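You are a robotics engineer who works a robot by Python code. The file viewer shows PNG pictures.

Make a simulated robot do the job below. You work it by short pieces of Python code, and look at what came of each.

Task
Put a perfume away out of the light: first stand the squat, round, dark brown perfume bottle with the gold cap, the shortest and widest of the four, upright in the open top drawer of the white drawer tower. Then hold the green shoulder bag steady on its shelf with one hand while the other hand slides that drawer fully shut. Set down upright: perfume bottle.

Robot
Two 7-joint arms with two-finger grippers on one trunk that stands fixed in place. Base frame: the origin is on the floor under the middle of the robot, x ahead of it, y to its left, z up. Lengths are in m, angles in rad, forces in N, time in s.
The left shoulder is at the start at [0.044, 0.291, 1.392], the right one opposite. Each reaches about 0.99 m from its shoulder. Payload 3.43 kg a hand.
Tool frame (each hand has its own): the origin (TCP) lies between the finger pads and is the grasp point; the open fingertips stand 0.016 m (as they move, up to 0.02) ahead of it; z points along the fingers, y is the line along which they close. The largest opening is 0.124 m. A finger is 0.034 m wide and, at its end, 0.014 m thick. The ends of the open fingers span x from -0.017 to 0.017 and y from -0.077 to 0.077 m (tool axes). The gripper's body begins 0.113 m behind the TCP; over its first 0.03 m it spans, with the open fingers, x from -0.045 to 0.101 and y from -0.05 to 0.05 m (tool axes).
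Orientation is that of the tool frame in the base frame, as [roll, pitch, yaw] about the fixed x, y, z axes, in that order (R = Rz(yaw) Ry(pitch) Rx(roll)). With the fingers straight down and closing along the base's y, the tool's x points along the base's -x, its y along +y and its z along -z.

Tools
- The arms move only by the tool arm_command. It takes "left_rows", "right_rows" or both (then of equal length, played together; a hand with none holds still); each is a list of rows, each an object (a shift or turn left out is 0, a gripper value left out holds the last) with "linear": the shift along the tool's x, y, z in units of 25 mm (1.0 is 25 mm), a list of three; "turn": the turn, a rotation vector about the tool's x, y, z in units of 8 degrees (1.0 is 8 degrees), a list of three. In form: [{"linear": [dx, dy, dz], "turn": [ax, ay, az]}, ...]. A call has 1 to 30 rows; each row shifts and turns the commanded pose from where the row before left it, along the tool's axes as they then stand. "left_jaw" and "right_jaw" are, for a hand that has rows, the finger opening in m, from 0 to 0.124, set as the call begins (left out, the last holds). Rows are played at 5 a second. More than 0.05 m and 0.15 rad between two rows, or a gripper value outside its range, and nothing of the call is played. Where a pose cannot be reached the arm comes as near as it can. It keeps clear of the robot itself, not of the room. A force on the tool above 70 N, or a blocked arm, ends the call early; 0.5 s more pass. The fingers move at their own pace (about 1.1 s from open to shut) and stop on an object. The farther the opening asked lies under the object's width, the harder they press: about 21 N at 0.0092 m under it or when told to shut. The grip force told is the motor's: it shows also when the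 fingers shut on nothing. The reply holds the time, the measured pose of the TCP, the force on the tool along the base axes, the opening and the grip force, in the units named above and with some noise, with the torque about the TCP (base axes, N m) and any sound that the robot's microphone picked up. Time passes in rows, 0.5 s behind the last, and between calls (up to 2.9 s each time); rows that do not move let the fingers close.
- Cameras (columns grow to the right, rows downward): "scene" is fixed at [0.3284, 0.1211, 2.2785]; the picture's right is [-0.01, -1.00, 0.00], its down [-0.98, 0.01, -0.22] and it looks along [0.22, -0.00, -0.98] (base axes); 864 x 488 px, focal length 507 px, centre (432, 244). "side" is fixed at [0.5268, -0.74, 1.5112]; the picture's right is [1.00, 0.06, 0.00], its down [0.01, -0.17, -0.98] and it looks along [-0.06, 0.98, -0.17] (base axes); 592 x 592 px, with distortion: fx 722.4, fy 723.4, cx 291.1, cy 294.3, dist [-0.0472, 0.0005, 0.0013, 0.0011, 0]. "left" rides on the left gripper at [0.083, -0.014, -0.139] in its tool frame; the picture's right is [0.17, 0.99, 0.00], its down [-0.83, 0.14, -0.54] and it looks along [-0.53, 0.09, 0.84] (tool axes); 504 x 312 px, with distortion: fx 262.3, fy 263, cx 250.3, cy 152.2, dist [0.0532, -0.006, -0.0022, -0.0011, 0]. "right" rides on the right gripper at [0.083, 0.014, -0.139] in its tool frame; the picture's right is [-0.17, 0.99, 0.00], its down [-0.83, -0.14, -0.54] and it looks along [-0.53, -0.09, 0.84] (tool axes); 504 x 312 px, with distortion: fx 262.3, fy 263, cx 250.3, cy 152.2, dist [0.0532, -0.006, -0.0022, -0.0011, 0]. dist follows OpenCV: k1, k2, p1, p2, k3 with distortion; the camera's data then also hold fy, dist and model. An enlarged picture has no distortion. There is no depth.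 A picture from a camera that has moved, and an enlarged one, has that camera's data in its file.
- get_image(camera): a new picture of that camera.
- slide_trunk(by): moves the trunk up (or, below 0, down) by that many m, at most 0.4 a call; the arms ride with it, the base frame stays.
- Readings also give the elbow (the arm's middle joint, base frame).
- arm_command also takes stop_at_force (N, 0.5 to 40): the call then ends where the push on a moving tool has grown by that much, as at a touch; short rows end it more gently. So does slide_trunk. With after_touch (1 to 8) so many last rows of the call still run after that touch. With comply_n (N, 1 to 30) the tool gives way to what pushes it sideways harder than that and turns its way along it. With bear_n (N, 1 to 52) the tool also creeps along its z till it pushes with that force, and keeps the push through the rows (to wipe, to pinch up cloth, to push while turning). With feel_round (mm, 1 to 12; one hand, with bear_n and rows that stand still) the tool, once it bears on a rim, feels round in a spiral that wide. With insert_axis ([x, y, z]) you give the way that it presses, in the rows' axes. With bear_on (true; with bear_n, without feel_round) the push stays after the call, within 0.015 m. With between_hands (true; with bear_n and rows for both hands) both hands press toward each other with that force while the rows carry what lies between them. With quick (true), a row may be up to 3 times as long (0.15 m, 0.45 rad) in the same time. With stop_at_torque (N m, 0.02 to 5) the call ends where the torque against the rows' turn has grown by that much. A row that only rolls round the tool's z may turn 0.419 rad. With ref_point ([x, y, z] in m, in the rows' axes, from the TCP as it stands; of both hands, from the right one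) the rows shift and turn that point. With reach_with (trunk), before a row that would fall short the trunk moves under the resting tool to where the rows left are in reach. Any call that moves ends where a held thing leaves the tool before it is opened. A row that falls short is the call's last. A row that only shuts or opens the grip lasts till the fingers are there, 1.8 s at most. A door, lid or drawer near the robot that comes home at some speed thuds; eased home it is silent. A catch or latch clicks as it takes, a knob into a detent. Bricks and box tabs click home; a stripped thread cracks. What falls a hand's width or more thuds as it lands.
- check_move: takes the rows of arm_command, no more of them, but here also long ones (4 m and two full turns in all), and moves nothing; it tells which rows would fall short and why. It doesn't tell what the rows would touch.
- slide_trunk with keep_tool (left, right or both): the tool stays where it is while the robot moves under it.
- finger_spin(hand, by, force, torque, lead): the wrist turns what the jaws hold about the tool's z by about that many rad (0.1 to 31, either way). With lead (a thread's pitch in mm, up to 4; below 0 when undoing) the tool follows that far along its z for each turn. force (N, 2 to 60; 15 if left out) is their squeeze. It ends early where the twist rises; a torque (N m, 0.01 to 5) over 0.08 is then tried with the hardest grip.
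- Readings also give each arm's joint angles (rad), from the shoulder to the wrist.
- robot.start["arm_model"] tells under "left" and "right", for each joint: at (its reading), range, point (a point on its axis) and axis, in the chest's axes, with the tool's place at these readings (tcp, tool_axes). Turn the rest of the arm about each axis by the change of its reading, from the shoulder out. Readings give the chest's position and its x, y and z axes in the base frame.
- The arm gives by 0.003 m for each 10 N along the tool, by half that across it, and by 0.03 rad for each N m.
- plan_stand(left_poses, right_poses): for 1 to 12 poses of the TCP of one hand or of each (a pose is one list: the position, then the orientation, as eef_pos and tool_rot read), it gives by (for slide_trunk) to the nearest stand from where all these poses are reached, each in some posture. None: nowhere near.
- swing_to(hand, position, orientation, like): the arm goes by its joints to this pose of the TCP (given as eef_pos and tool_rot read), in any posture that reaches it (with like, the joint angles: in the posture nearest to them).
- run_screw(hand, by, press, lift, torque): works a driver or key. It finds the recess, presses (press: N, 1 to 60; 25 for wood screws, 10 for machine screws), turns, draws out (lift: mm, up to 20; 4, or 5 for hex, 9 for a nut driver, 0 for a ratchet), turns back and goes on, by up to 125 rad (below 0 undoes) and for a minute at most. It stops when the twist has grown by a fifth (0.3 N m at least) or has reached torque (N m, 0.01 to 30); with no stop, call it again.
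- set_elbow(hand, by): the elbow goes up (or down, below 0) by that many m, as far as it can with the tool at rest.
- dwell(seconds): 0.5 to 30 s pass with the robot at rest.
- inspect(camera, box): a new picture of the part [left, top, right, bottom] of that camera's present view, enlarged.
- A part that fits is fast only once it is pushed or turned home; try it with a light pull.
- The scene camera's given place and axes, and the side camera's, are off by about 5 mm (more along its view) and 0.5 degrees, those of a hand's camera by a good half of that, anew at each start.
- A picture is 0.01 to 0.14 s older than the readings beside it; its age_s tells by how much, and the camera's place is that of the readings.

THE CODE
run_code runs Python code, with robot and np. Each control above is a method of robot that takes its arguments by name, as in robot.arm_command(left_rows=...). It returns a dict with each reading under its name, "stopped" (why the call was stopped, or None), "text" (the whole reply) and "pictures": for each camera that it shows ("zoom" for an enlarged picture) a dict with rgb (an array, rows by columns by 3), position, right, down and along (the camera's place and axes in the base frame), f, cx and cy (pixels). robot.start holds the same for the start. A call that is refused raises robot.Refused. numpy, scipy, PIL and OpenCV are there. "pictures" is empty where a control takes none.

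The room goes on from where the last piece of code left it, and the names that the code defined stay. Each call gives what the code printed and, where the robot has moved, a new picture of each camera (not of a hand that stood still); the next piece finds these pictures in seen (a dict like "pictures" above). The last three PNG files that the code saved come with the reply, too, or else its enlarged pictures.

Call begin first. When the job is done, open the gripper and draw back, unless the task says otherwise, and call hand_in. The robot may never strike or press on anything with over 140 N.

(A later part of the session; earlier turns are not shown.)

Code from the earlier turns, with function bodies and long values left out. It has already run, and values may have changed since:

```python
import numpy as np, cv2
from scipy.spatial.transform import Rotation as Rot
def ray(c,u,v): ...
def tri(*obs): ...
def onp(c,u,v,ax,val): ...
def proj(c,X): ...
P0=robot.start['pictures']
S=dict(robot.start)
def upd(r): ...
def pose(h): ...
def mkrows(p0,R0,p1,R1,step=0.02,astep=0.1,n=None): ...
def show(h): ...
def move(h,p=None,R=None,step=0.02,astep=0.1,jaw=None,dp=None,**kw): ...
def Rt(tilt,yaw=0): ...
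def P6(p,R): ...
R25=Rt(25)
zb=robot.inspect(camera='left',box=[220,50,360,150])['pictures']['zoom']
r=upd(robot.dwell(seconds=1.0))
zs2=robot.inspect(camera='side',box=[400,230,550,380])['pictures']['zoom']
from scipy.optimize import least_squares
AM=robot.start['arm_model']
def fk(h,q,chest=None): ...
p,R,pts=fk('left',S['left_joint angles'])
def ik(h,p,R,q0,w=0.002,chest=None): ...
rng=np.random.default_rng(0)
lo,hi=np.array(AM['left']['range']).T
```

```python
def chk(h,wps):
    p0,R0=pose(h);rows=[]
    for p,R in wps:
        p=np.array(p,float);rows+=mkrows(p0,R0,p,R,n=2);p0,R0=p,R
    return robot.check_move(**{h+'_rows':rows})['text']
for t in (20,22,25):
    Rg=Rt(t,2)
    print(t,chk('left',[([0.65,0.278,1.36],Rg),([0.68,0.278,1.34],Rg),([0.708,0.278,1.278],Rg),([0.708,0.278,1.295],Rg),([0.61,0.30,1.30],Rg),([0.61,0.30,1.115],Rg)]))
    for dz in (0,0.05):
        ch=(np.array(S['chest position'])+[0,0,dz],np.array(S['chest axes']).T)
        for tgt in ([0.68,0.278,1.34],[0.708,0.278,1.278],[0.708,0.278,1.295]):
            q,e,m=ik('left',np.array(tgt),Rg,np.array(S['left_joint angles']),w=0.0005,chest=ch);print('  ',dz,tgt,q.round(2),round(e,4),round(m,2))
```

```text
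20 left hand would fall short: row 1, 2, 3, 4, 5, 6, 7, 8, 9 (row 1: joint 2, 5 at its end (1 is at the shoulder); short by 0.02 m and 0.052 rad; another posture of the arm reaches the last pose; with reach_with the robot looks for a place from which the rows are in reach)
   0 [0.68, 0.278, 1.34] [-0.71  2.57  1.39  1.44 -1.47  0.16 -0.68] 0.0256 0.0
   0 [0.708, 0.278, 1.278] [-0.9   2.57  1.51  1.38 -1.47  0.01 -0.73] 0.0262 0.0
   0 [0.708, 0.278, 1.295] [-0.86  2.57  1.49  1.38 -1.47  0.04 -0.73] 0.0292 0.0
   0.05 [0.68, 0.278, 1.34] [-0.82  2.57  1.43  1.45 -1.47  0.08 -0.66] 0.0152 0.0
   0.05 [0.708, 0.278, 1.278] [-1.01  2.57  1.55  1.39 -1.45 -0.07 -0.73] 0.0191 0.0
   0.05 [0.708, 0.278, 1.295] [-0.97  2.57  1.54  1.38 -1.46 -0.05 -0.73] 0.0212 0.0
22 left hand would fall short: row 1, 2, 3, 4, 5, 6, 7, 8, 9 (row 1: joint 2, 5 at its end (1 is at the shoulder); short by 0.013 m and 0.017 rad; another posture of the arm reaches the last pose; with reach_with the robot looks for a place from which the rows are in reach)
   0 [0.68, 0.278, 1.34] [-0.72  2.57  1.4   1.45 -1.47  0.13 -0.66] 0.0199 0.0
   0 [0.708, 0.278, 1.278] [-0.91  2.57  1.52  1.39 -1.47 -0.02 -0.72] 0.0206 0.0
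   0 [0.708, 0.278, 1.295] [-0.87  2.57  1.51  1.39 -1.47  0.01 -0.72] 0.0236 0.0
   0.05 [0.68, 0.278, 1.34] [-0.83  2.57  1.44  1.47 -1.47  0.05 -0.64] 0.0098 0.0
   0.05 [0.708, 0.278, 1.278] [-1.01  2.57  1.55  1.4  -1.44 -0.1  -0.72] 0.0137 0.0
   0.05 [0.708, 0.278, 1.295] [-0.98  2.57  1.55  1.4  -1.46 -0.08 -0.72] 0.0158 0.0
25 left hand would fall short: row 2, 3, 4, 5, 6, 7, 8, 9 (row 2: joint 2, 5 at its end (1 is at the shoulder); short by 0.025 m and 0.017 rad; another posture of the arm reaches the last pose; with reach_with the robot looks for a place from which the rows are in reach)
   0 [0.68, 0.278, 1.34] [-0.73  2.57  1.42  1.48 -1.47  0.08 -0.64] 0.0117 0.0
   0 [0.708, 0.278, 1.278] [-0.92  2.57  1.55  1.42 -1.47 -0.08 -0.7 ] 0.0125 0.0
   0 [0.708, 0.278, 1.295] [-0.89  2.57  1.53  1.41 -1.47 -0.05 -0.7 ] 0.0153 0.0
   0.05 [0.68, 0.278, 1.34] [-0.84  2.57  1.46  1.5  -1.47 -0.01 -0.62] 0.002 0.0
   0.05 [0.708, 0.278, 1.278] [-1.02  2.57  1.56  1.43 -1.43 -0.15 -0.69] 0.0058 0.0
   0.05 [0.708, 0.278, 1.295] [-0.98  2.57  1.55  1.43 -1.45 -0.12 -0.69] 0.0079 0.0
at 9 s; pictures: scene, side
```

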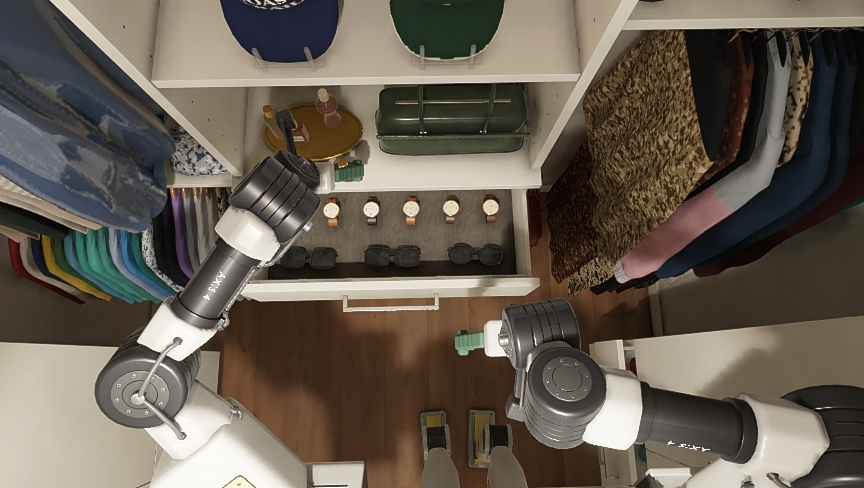

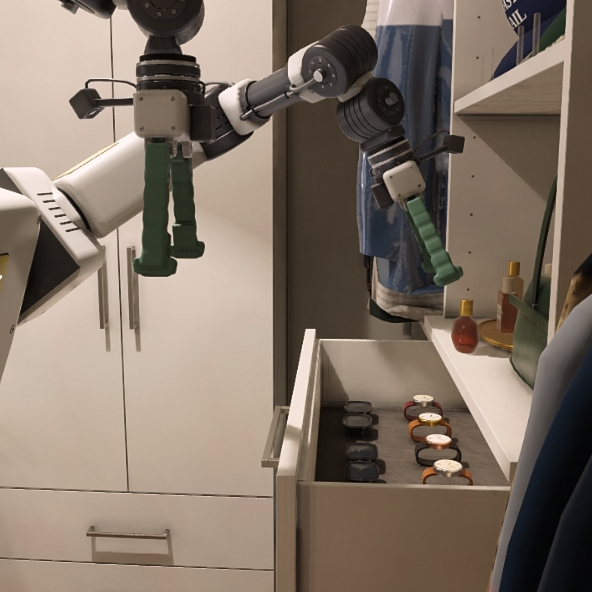

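```python
for t in (20,22,25):
    for tgt in ([0.68,0.278,1.34],[0.708,0.278,1.278],[0.708,0.278,1.295],[0.61,0.3,1.115]):
        q,e,m=ik('left',np.array(tgt),Rt(t,2),np.array([2.45,0.45,-2.0,1.4,-1.2,0.1,-0.6]),w=0.0005);print('  ',t,tgt,q.round(2),round(e,4),round(m,2),fk('left',q)[2][3].round(2))
move('left',[0.60,0.32,1.39],R25)
move('left',[0.44,0.36,1.40],R25)
qa=np.array(S['left_joint angles'])
qb,e,m=ik('left',np.array([0.44,0.36,1.40]),R25,np.array([qa[0]+np.pi,np.pi-qa[1],qa[2]-np.pi,*qa[3:]]),w=0.0005);print(qb.round(2),e,m)
for s in np.linspace(0,1,9):
    p,R,pts=fk('left',qa+(qb-qa)*s);print(round(s,2),p.round(2),pts[3].round(2),pts[4].round(2),R[:,2].round(2))
print('wardrobe floor',onp(P0['scene'],215,440,2,0),onp(P0['scene'],160,348,2,0))
```

```text
20 [0.68, 0.278, 1.34] [ 2.53  0.44 -1.99  1.33 -1.37  0.33 -0.68] 0.0 0.09 [0.34 0.43 1.6 ]
   20 [0.708, 0.278, 1.278] [ 2.43  0.43 -2.02  1.29 -1.28  0.27 -0.68] 0.0 0.19 [0.36 0.43 1.57]
   20 [0.708, 0.278, 1.295] [ 2.45  0.42 -2.02  1.27 -1.3   0.29 -0.7 ] 0.0 0.17 [0.36 0.42 1.58]
   20 [0.61, 0.3, 1.115] [ 2.27  0.68 -2.08  1.83 -1.11 -0.09 -0.41] 0.0 0.36 [0.34 0.51 1.5 ]
   22 [0.68, 0.278, 1.34] [ 2.54  0.47 -1.98  1.38 -1.35  0.29 -0.64] 0.0 0.12 [0.33 0.44 1.6 ]
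   22 [0.708, 0.278, 1.278] [ 2.43  0.45 -2.01  1.35 -1.26  0.22 -0.64] 0.0 0.21 [0.36 0.43 1.57]
   22 [0.708, 0.278, 1.295] [ 2.45  0.44 -2.01  1.32 -1.28  0.25 -0.66] 0.0 0.19 [0.35 0.43 1.58]
   22 [0.61, 0.3, 1.115] [ 2.27  0.69 -2.08  1.86 -1.09 -0.14 -0.4 ] 0.0 0.37 [0.34 0.51 1.5 ]
   25 [0.68, 0.278, 1.34] [ 2.54  0.5  -1.97  1.46 -1.32  0.23 -0.6 ] 0.0 0.14 [0.33 0.45 1.6 ]
   25 [0.708, 0.278, 1.278] [ 2.44  0.49 -2.02  1.42 -1.22  0.16 -0.6 ] 0.0 0.25 [0.35 0.45 1.57]
   25 [0.708, 0.278, 1.295] [ 2.46  0.48 -2.    1.4  -1.25  0.18 -0.62] 0.0 0.22 [0.35 0.44 1.58]
   25 [0.61, 0.3, 1.115] [ 2.27  0.71 -2.09  1.91 -1.07 -0.21 -0.38] 0.0 0.39 [0.34 0.52 1.5 ]
left t 10.8 pos [0.6007, 0.3183, 1.3913] rot [3.141, -0.439, 0.001] F [-0.8, 0.3, -0.4] M [-0.01, 0.0, 0.01] w 0.1239 gf 0.0 
   q [-0.367, 2.482, 1.107, 1.71, -1.351, 0.332, -0.567] elbow [0.2544, 0.504, 1.6335] stopped None
left t 13.2 pos [0.4417, 0.3614, 1.3999] rot [3.14, -0.435, 0.004] F [0.3, 0.0, -0.1] M [0.02, 0.01, -0.05] w 0.1239 gf 0.2 
   q [0.159, 2.286, 0.808, 2.215, -1.258, 0.504, -0.37] elbow [0.1039, 0.5673, 1.6538] stopped None
[ 2.97  0.96 -1.93  2.21 -1.47  0.41 -0.36] 0.029302539128996767 2.220446049250313e-16
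0.0 [0.44 0.36 1.4 ] [0.1  0.57 1.66] [0.27 0.35 1.67] [ 0.42 -0.   -0.91]
0.12 [0.42 0.45 1.41] [0.03 0.61 1.61] [0.23 0.44 1.67] [ 0.49 -0.04 -0.87]
0.25 [0.4  0.49 1.38] [-0.01  0.65  1.53] [0.21 0.51 1.64] [ 0.53 -0.15 -0.83]
0.38 [0.4  0.48 1.35] [0.   0.67 1.46] [0.21 0.54 1.6 ] [ 0.54 -0.3  -0.79]
0.5 [0.42 0.43 1.33] [0.05 0.68 1.42] [0.24 0.54 1.57] [ 0.5  -0.43 -0.75]
0.62 [0.44 0.38 1.33] [0.11 0.67 1.41] [0.28 0.51 1.57] [ 0.43 -0.49 -0.76]
0.75 [0.45 0.33 1.34] [0.17 0.65 1.45] [0.3  0.46 1.59] [ 0.37 -0.45 -0.81]
0.88 [0.46 0.32 1.35] [0.19 0.62 1.52] [0.31 0.4  1.62] [ 0.37 -0.29 -0.88]
1.0 [0.46 0.35 1.38] [0.17 0.59 1.6 ] [0.29 0.35 1.66] [ 0.43 -0.04 -0.9 ]
wardrobe floor [-0.0049  1.0432  0.    ] [0.3791 1.3184 0.    ]
at 13 s; pictures: scene, left, side
```

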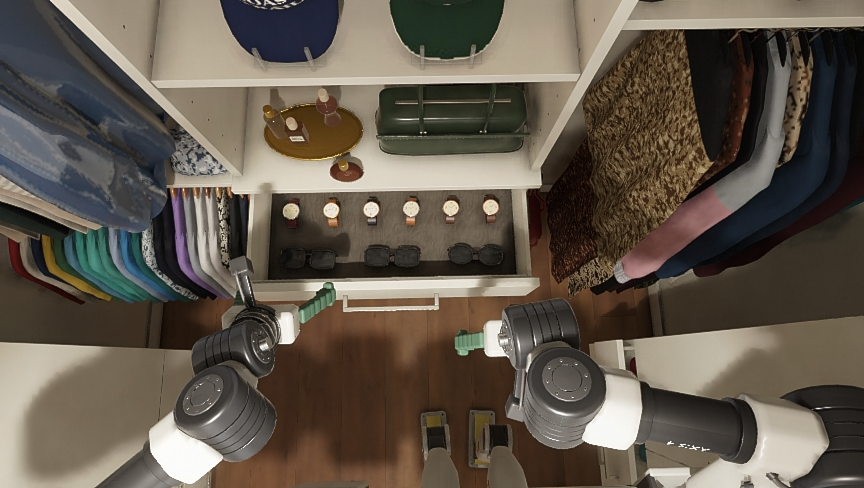

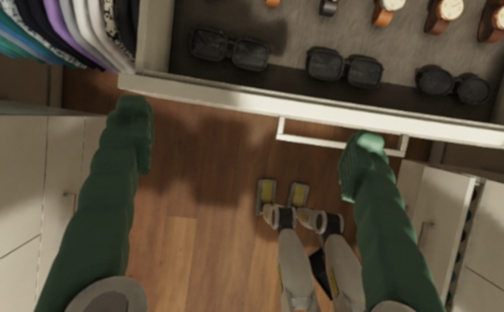

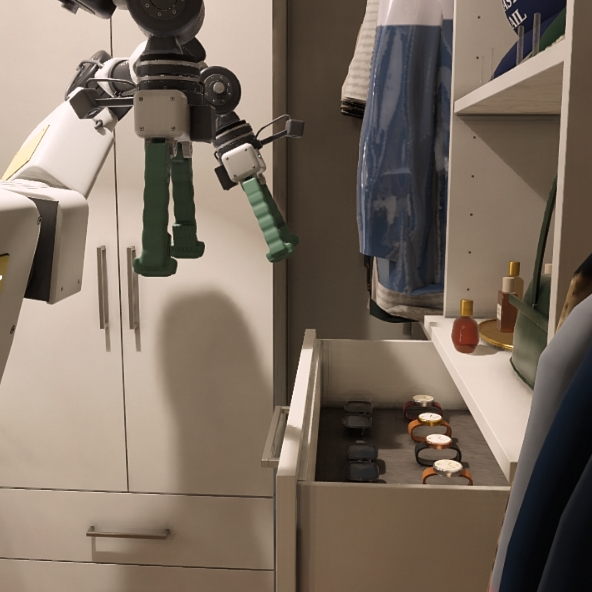

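```python
R22=Rt(22)
pt=np.array([0.55,0.30,1.39])
qb,e,m=ik('left',pt,R22,np.array([2.8,0.6,-2.0,1.9,-1.3,0.4,-0.4]),w=0.0005);print(qb.round(2),e,m)
for s in np.linspace(0,1,9):
    p,R,pts=fk('left',qa+(qb-qa)*s);print(round(s,2),p.round(2),pts[3].round(2),pts[4].round(2),R[:,2].round(2))
zc=robot.inspect(camera='scene',box=[240,70,400,190])['pictures']['zoom']
```

```text
[ 2.86  0.66 -2.06  1.85 -1.35  0.42 -0.45] 1.824340620014145e-07 0.10773093752622342
0.0 [0.44 0.36 1.4 ] [0.1  0.57 1.66] [0.27 0.35 1.67] [ 0.42 -0.   -0.91]
0.12 [0.43 0.45 1.4 ] [0.03 0.62 1.59] [0.25 0.46 1.67] [ 0.49 -0.09 -0.87]
0.25 [0.42 0.49 1.38] [0.01 0.66 1.51] [0.23 0.54 1.63] [ 0.53 -0.25 -0.81]
0.38 [0.45 0.47 1.34] [0.04 0.67 1.44] [0.26 0.58 1.57] [ 0.52 -0.43 -0.74]
0.5 [0.48 0.41 1.32] [0.11 0.67 1.4 ] [0.31 0.56 1.54] [ 0.43 -0.57 -0.7 ]
0.62 [0.5  0.33 1.31] [0.18 0.65 1.41] [0.37 0.51 1.55] [ 0.32 -0.62 -0.72]
0.75 [0.52 0.27 1.32] [0.24 0.61 1.46] [0.41 0.43 1.58] [ 0.24 -0.54 -0.81]
0.88 [0.53 0.26 1.34] [0.27 0.56 1.55] [0.42 0.34 1.63] [ 0.26 -0.32 -0.91]
1.0 [0.55 0.3  1.39] [0.23 0.5  1.65] [0.4  0.29 1.67] [ 0.37  0.   -0.93]
at 13 s; pictures: 030_zoom.png
```

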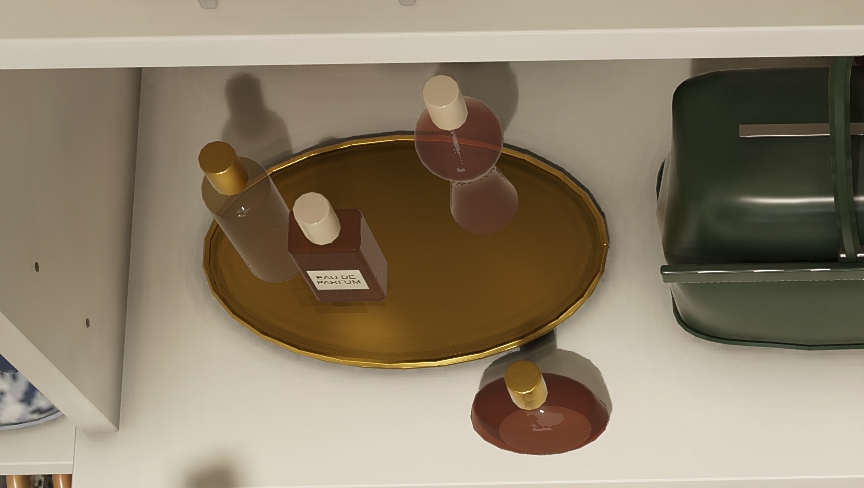

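```python
try:
    r=upd(robot.swing_to(hand='left',position=list(map(float,pt)),orientation=P6(pt,R22)[3:],like=list(map(float,qb))));print(r['text'])
except robot.Refused as e: print('refused',e)
Rg=Rt(22,2)
print(chk('left',[([0.65,0.278,1.36],Rg),([0.68,0.278,1.34],Rg),([0.708,0.278,1.278],Rg),([0.708,0.278,1.295],Rg),([0.61,0.30,1.30],Rg),([0.61,0.30,1.115],Rg)]))
```

```text
refused it found no way there; nothing moved
left hand would fall short: row 2, 3, 4, 5, 6, 7, 8, 9 (row 2: joint 2, 5 at its end (1 is at the shoulder); short by 0.02 m and 0.017 rad; another posture of the arm reaches the last pose; with reach_with the robot looks for a place from which the rows are in reach)
at 13 s; pictures: scene, side
```

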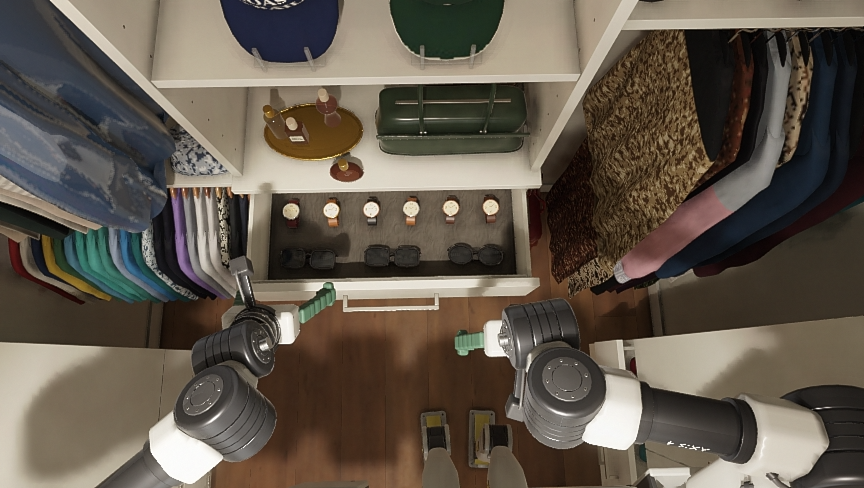

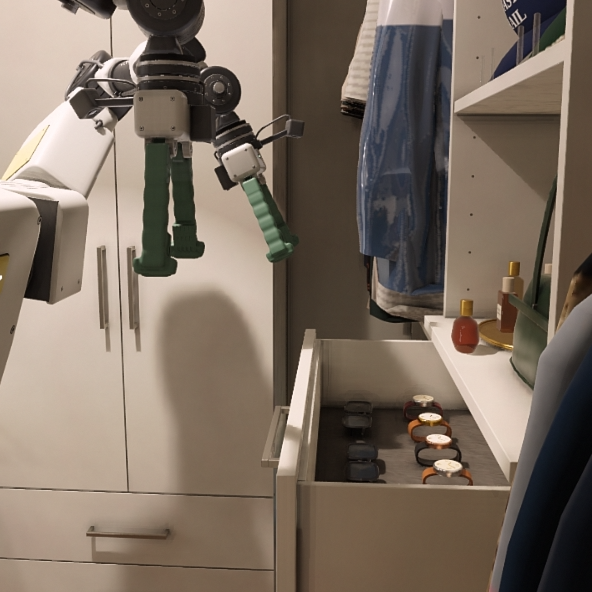

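```python
def swing(h,q):
    p,R,_=fk(h,q)
    try:
        r=upd(robot.swing_to(hand=h,position=list(map(float,p)),orientation=P6(p,R)[3:],like=list(map(float,q))));show(h);return r
    except robot.Refused as e: print('refused',e)
qm=qa+(qb-qa)*0.55
qm[4]+=0.1
print(qm.round(2),fk('left',qm)[0])
r=swing('left',qm)
```

```text
[ 1.64  1.39 -0.77  2.01 -1.21  0.46 -0.42] [0.50467593 0.36240306 1.33652367]
left t 18.2 pos [0.5045, 0.3629, 1.3386] rot [2.269, -0.228, 0.404] F [0.2, 0.1, 0.0] M [-0.01, 0.0, 0.01] w 0.1239 gf 0.0 
   q [1.578, 1.381, -0.688, 2.014, -1.23, 0.45, -0.414] elbow [0.1395, 0.6636, 1.388] stopped None
at 18 s; pictures: scene, left, side
```

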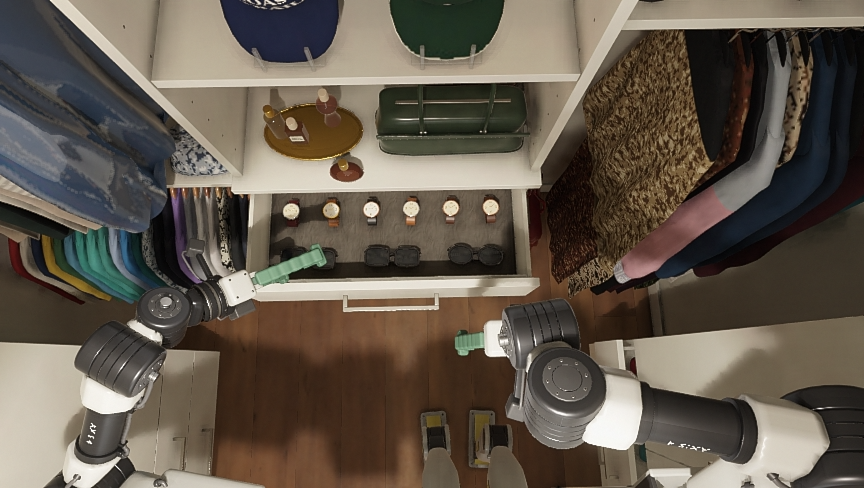

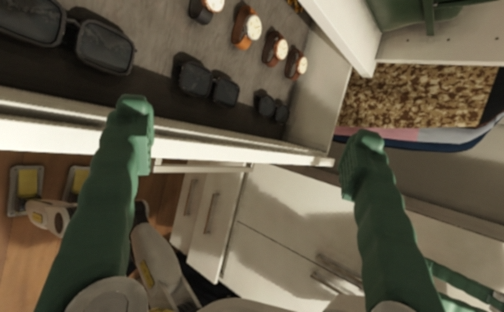

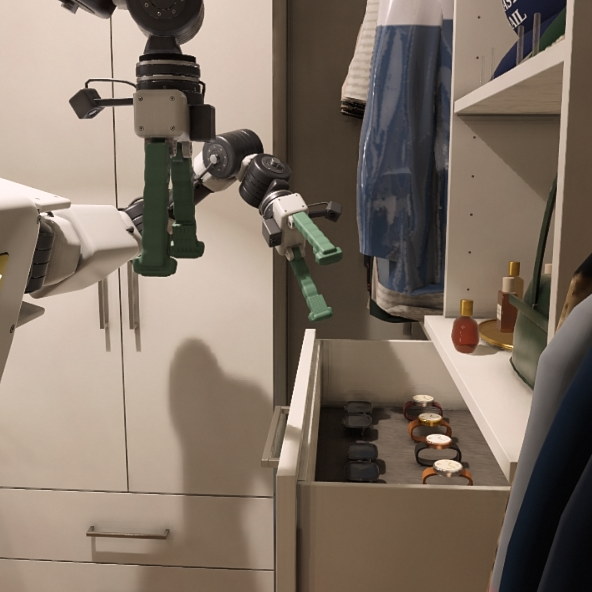

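```python
qa=np.array(S['left_joint angles']);zmin=9
for s in np.linspace(0,1,9):
    p,R,pts=fk('left',qa+(qb-qa)*s)
    tips=[p+R@np.array([x,y,0.02]) for x in(-.017,.017) for y in(-.077,.077)]
    t=min(tips,key=lambda a:a[2]);zmin=min(zmin,t[2]);print(round(s,2),p.round(3),t.round(3))
if zmin>1.245:
    r=swing('left',qb)
    print(chk('left',[([0.65,0.278,1.36],Rg),([0.68,0.278,1.34],Rg),([0.708,0.278,1.278],Rg),([0.708,0.278,1.295],Rg),([0.61,0.30,1.30],Rg),([0.61,0.30,1.115],Rg)]))
```

```text
0.0 [0.506 0.363 1.337] [0.492 0.395 1.264]
0.12 [0.515 0.328 1.334] [0.502 0.362 1.261]
0.25 [0.521 0.295 1.333] [0.51  0.333 1.262]
0.38 [0.525 0.267 1.333] [0.517 0.312 1.266]
0.5 [0.529 0.249 1.335] [0.523 0.301 1.272]
0.62 [0.533 0.243 1.339] [0.529 0.302 1.283]
0.75 [0.539 0.249 1.347] [0.536 0.316 1.301]
0.88 [0.546 0.269 1.364] [0.542 0.342 1.328]
1.0 [0.552 0.301 1.392] [0.543 0.224 1.367]
left t 22.7 pos [0.5508, 0.301, 1.3914] rot [-3.141, -0.389, -0.002] F [-0.3, -0.8, -0.5] M [0.02, 0.01, 0.0] w 0.1239 gf 0.0 
   q [2.848, 0.663, -2.042, 1.847, -1.363, 0.408, -0.456] elbow [0.2373, 0.505, 1.6499] stopped None
every row is in reach
at 23 s; pictures: scene, left, side
```

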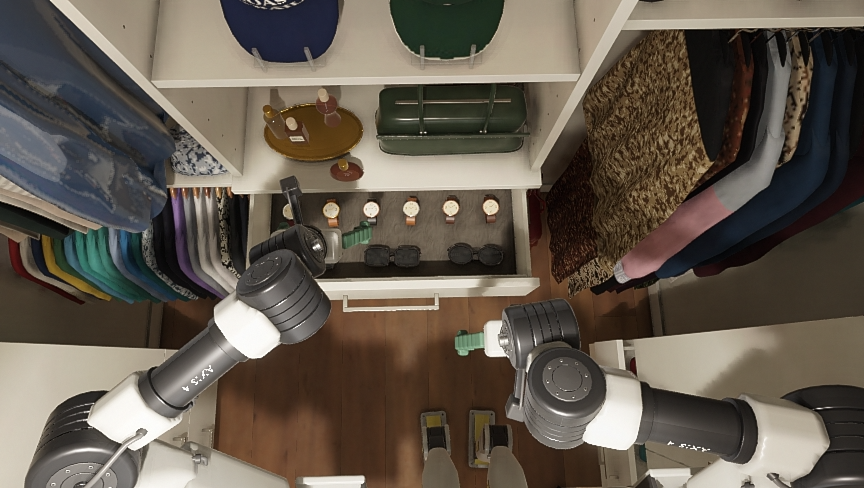

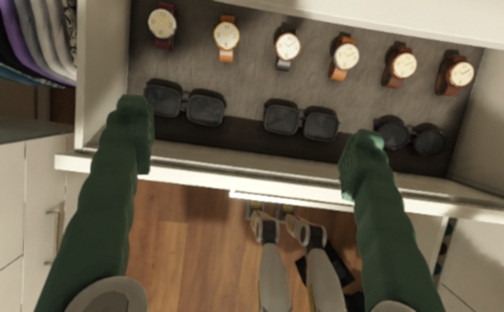

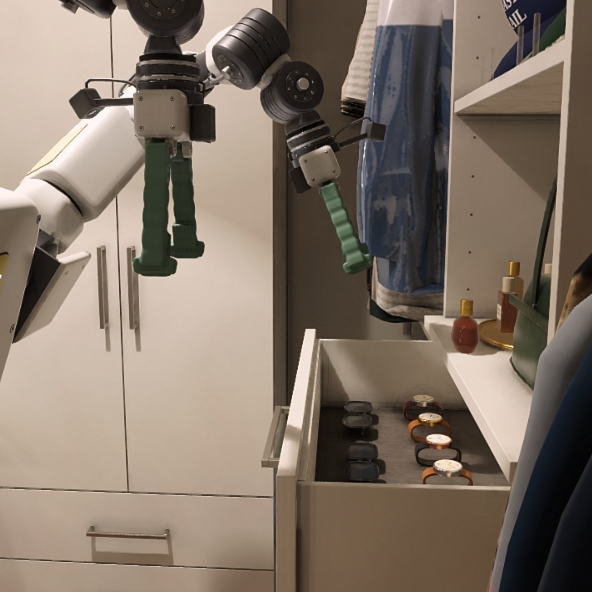

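```python
C=seen['left']
move('left',[0.65,0.278,1.365],Rg)
move('left',[0.685,0.278,1.335],Rg,step=0.012)
zd=robot.inspect(camera='left',box=[150,40,350,180])['pictures']['zoom']
ze=robot.inspect(camera='side',box=[400,230,550,380])['pictures']['zoom']
```

```text
left t 24.3 pos [0.6521, 0.279, 1.3674] rot [-3.139, -0.376, 0.035] F [0.4, 0.0, -0.3] M [0.05, 0.04, -0.01] w 0.1239 gf 0.0 
   q [2.681, 0.466, -2.108, 1.482, -1.286, 0.401, -0.569] elbow [0.3027, 0.4387, 1.6372] stopped None
left t 25.6 pos [0.6823, 0.2796, 1.3332] rot [-3.14, -0.386, 0.035] F [0.6, -0.3, 0.2] M [0.0, -0.02, 0.04] w 0.1239 gf 0.1 
   q [2.595, 0.442, -2.124, 1.414, -1.229, 0.354, -0.59] elbow [0.3252, 0.4289, 1.617] stopped None
at 26 s; pictures: scene, left, side, 041_zoom.png, 042_zoom.png
```

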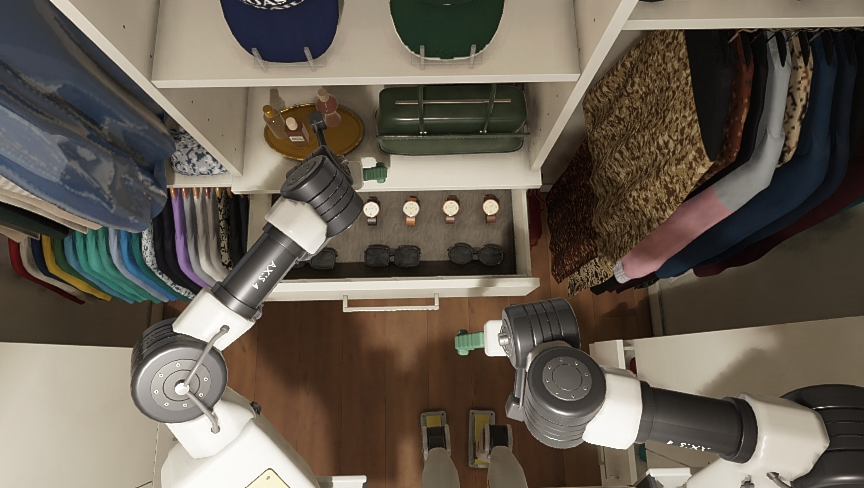

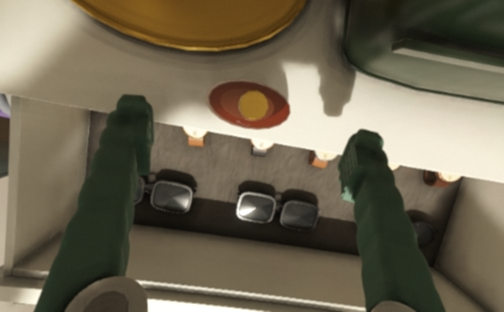

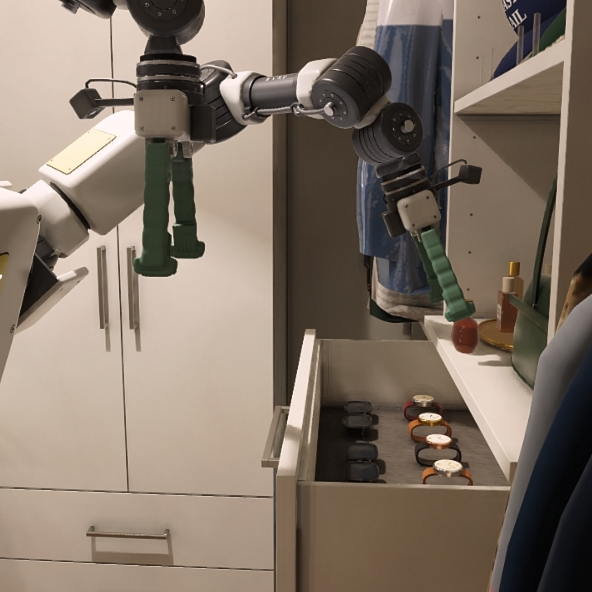

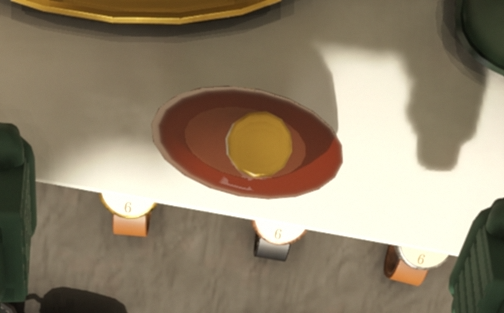

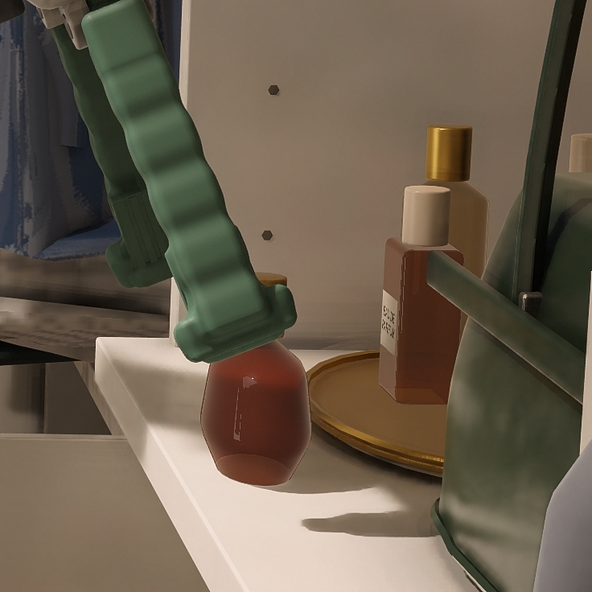

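```python
print('cap',tri((zd,259,144),(zb,281,167)),onp(zd,259,144,2,1.323),tri((zd,259,144),(zs2,262,276)))
e1,e2=onp(zd,152,129,2,1.272),onp(zd,342,158,2,1.272);print(e1,e2,(e1+e2)/2,np.degrees(np.arctan2(e2[0]-e1[0],e1[1]-e2[1])))
print(onp(zd,245,85,2,1.272),onp(zd,255,198,2,1.272))
print('base',onp(zd,186,134,2,1.25),onp(zd,305,152,2,1.25))
p,R=pose('left')
for y in (0.077,0.062,-0.062,-0.077):
    print(y,[proj(ze,p+R@np.array([x,y,0.016])) for x in (-0.017,0.017)],[proj(seen['left'],p+R@np.array([x,y,0.016])) for x in (-0.017,0.017)])
print('bag corner',onp(seen['left'],356,70,2,1.25),onp(seen['left'],395,48,2,1.34))
print('side',[onp(zs2,u,v,1,0.279) for u,v in [(201,420),(311,420),(255,470),(262,276)]])
```

```text
cap (array([0.7067, 0.2804, 1.3343]), [0.0, 0.0]) [0.7067 0.2796 1.323 ] (array([0.7101, 0.2792, 1.3261]), [0.0035, 0.0035])
[0.7048 0.3153 1.272 ] [0.7076 0.2443 1.272 ] [0.7062 0.2798 1.272 ] 2.2583815729173646
[0.7266 0.2849 1.272 ] [0.687  0.2736 1.272 ]
base [0.7053 0.304  1.25  ] [0.7073 0.2552 1.25  ]
0.077 [array([185.7, 357.3]), array([281.4, 320.6])] [array([347.8, 168. ]), array([366.8, 126.6])]
0.062 [array([177.5, 348.1]), array([271.7, 311.9])] [array([327.9, 165.2]), array([344.8, 123.3])]
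-0.062 [array([118.2, 281.3]), array([201.6, 249. ])] [array([153.2, 140.7]), array([151.2,  92.9])]
-0.077 [array([111.9, 274.2]), array([194.2, 242.3])] [array([130.1, 137.5]), array([125.3,  88.7])]
bag corner [0.7545 0.1885 1.25  ] [0.752  0.2081 1.34  ]
side [array([0.6938, 0.279 , 1.2724]), array([0.7334, 0.279 , 1.2729]), array([0.714 , 0.279 , 1.2539]), array([0.7135, 0.279 , 1.3261])]
at 26 s; pictures: none, as the robot has not moved
```

```python
move('left',[0.7065,0.2797,1.279],Rg,step=0.008,jaw=0.10,stop_at_force=5)
zd=robot.inspect(camera='left',box=[150,60,350,200])['pictures']['zoom']
ze=robot.inspect(camera='side',box=[400,230,550,380])['pictures']['zoom']
```

```text
left t 28.4 pos [0.7071, 0.278, 1.2798] rot [3.141, -0.39, 0.035] F [0.6, -0.1, 2.9] M [0.05, 0.01, 0.0] w 0.1001 gf 0.4 
   q [2.505, 0.424, -2.159, 1.375, -1.141, 0.298, -0.585] elbow [0.3491, 0.4239, 1.587] stopped None
at 28 s; pictures: scene, left, side, 045_zoom.png, 046_zoom.png
```

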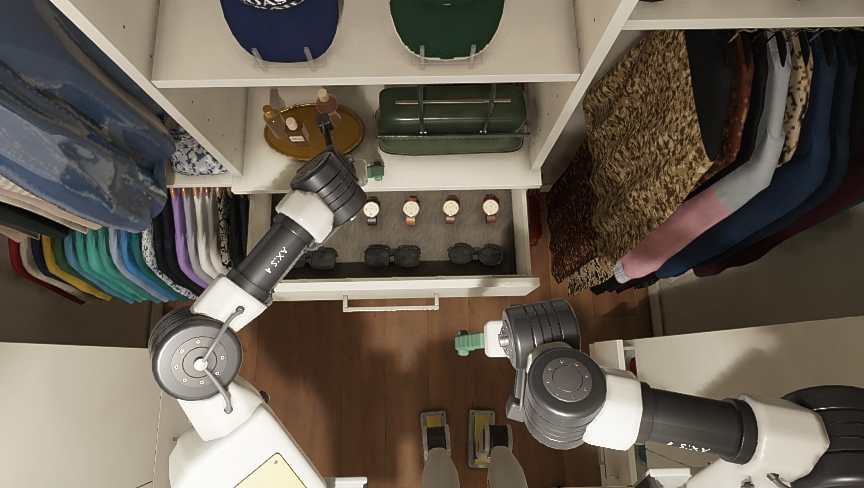

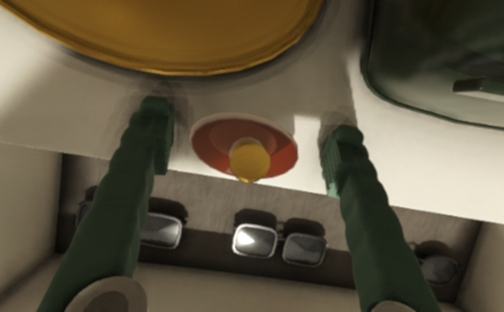

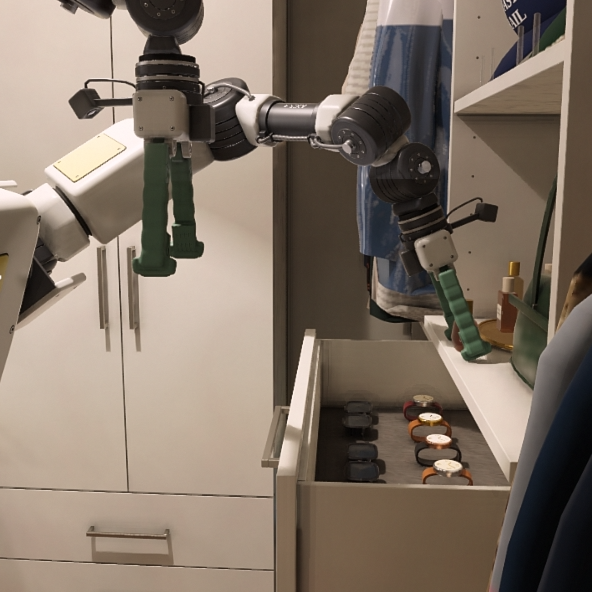

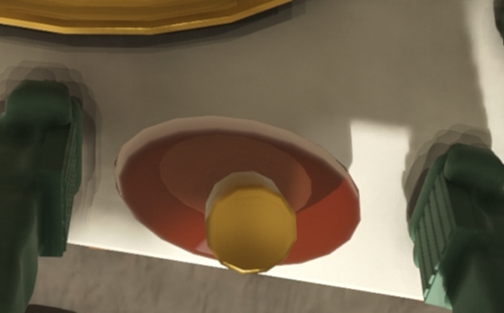

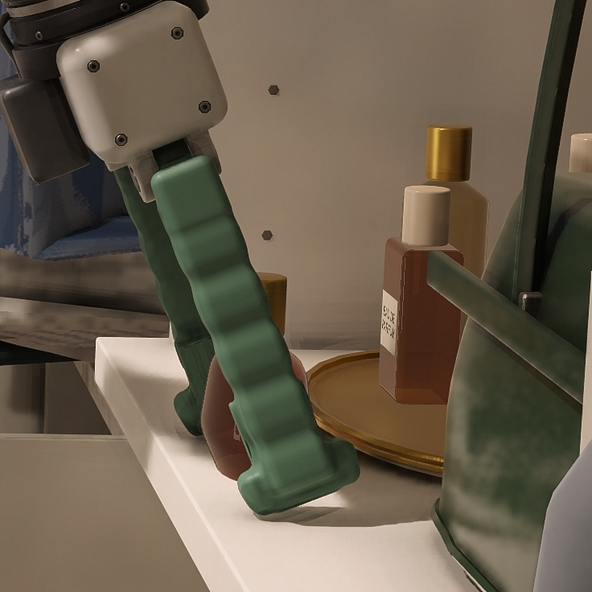

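```python
move('left',dp=[-0.001,0.0018,0.0035])
Z=[{'linear':[0,0,0],'turn':[0,0,0]}]
r=upd(robot.arm_command(left_rows=Z*4,left_jaw=0.078));show('left')
r=upd(robot.arm_command(left_rows=Z*5,left_jaw=0.06));show('left');print(r['text'][:400])
zd=robot.inspect(camera='left',box=[150,60,350,200])['pictures']['zoom']
ze=robot.inspect(camera='side',box=[400,230,550,380])['pictures']['zoom']
```

```text
left t 29.0 pos [0.706, 0.2806, 1.2821] rot [-3.14, -0.388, 0.036] F [-0.4, 0.4, -0.5] M [-0.01, 0.02, 0.01] w 0.1001 gf 0.1 
   q [2.51, 0.428, -2.159, 1.377, -1.148, 0.304, -0.59] elbow [0.3471, 0.4263, 1.5929] stopped None
left t 30.3 pos [0.7073, 0.2798, 1.2826] rot [3.137, -0.388, 0.038] F [-0.9, -0.2, 0.1] M [-0.04, -0.01, 0.0] w 0.0779 gf 0.1 
   q [2.51, 0.431, -2.155, 1.381, -1.147, 0.304, -0.588] elbow [0.3462, 0.4287, 1.5913] stopped None
left t 31.9 pos [0.7083, 0.2798, 1.2831] rot [3.137, -0.388, 0.04] F [0.4, -0.4, 0.4] M [0.01, 0.0, 0.0] w 0.0669 gf 12.8 
   q [2.508, 0.431, -2.155, 1.377, -1.145, 0.304, -0.59] elbow [0.3462, 0.4287, 1.5913] stopped None
clock: 31.9
left_eef_pos: [0.7083, 0.2798, 1.2831]
left_tool_rot: [3.137, -0.388, 0.04]
left_ft_force: [0.4, -0.4, 0.4]
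left_mean force: [0.12, 0.28, 0.11]
left_moment: [0.01, 0.0, 0.0]
left_grip_width: 0.0669
left_gripper_force: 12.8
left_joint angles: [2.508, 0.431, -2.155, 1.377, -1.145, 0.304, -0.59]
left_elbow: [0.3462, 0.4287, 1.5913]
right_eef_pos: [0.3548, -0.0048, 1.4289]
right_tool_rot:
at 32 s; pictures: scene, left, side, 051_zoom.png, 052_zoom.png
```

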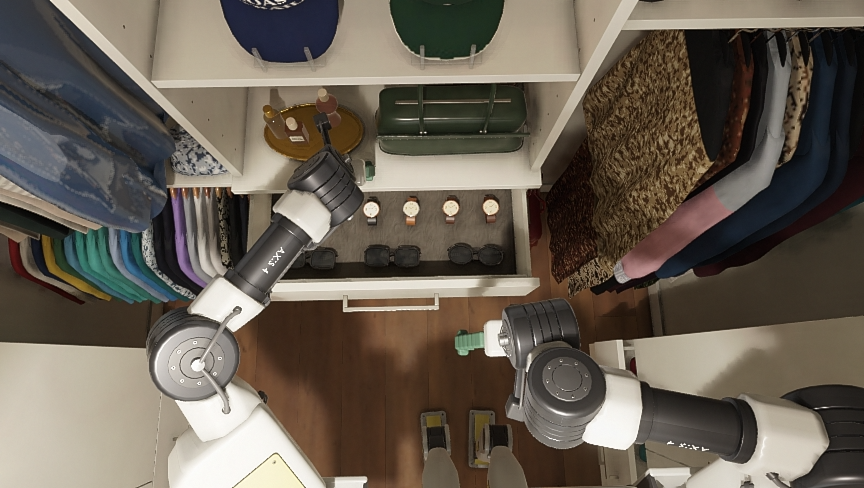

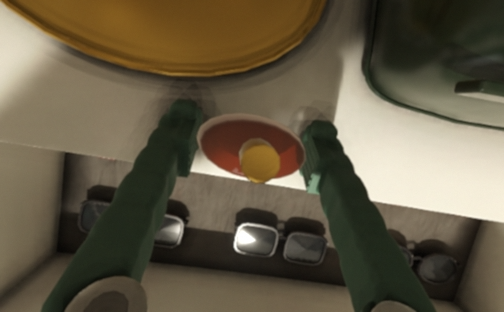

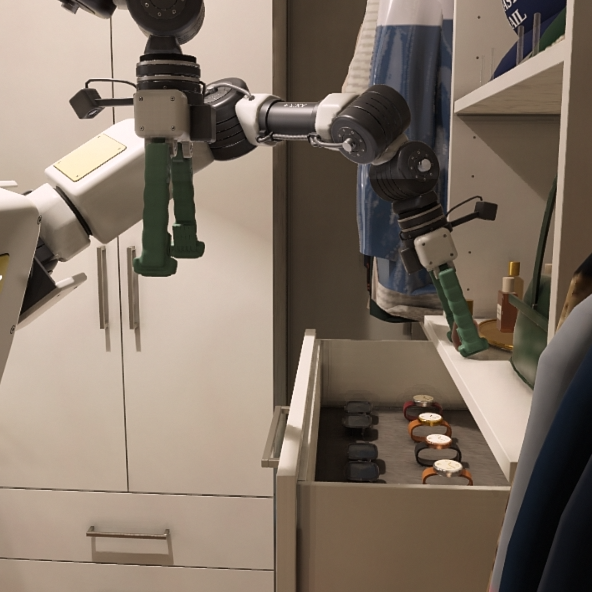

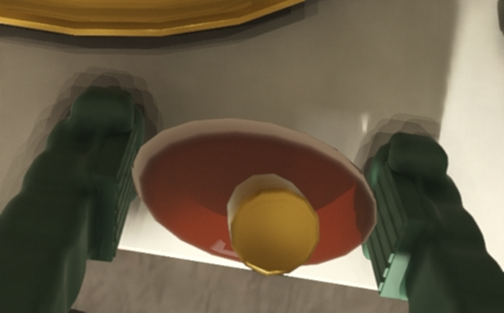

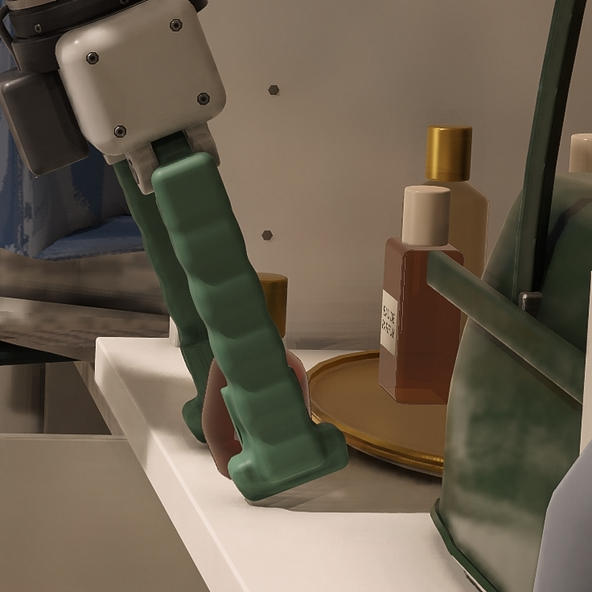

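```python
r=upd(robot.arm_command(left_rows=Z*3,left_jaw=0.056));show('left')
pg,Rgrasp=pose('left')
move('left',dp=[0,0,0.022],step=0.005)
r=upd(robot.dwell(seconds=0.6));print(r['left_mean force'])
zd=robot.inspect(camera='left',box=[150,60,350,200])['pictures']['zoom']
ze=robot.inspect(camera='side',box=[400,230,550,380])['pictures']['zoom']
```

```text
left t 32.7 pos [0.7085, 0.2798, 1.2828] rot [3.137, -0.388, 0.038] F [1.0, 0.0, 0.2] M [-0.01, 0.0, -0.03] w 0.0669 gf 20.0 
   q [2.508, 0.429, -2.155, 1.377, -1.145, 0.304, -0.59] elbow [0.3458, 0.4277, 1.5921] stopped None
left t 34.0 pos [0.708, 0.2794, 1.3034] rot [3.137, -0.388, 0.04] F [0.0, -0.1, -0.5] M [0.04, 0.02, -0.03] w 0.0669 gf 20.1 
   q [2.534, 0.417, -2.15, 1.344, -1.175, 0.34, -0.614] elbow [0.3419, 0.4229, 1.6012] stopped None
[0.02, -0.11, -1.7]
at 35 s; pictures: scene, left, side, 057_zoom.png, 058_zoom.png
```

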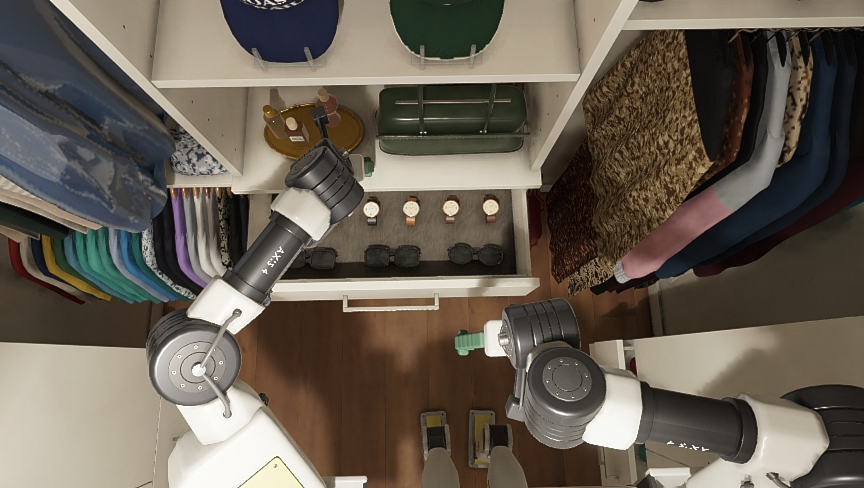

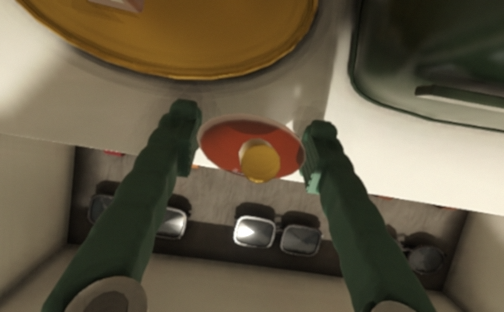

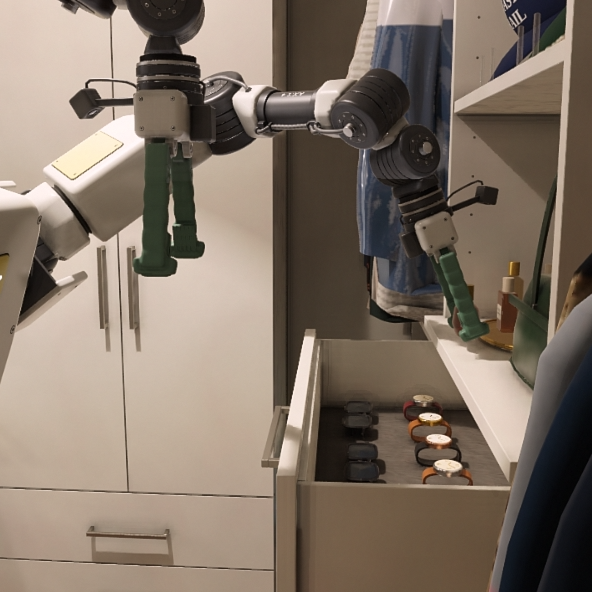

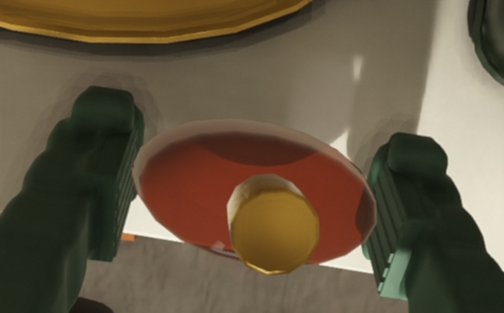

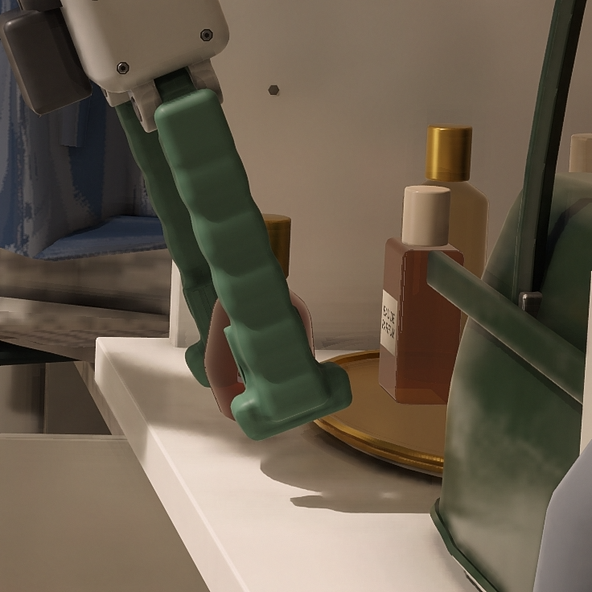

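```python
Rp=Rot.from_euler('z',-2.0,degrees=True).as_matrix()@Rgrasp
move('left',[0.61,0.305,1.305],Rp,step=0.012)
move('left',[0.607,0.307,1.20],Rp,step=0.012,stop_at_force=5)
zd=robot.inspect(camera='left',box=[120,40,380,240])['pictures']['zoom']
ze=robot.inspect(camera='side',box=[310,320,480,490])['pictures']['zoom']
```

```text
left t 36.9 pos [0.6102, 0.3069, 1.3056] rot [3.136, -0.39, 0.002] F [-0.8, -0.3, -1.8] M [0.02, -0.02, 0.02] w 0.0669 gf 20.7 
   q [2.66, 0.649, -2.1, 1.775, -1.23, 0.251, -0.483] elbow [0.2848, 0.5021, 1.6069] stopped None
left t 41.6 pos [0.6077, 0.3047, 1.2008] rot [3.138, -0.387, 0.005] F [0.2, -0.2, -1.3] M [-0.03, 0.02, -0.01] w 0.0669 gf 20.3 
   q [2.532, 0.681, -2.168, 1.894, -1.1, 0.059, -0.403] elbow [0.3103, 0.5127, 1.5622] stopped None
at 42 s; pictures: scene, left, side, 062_zoom.png, 063_zoom.png
```

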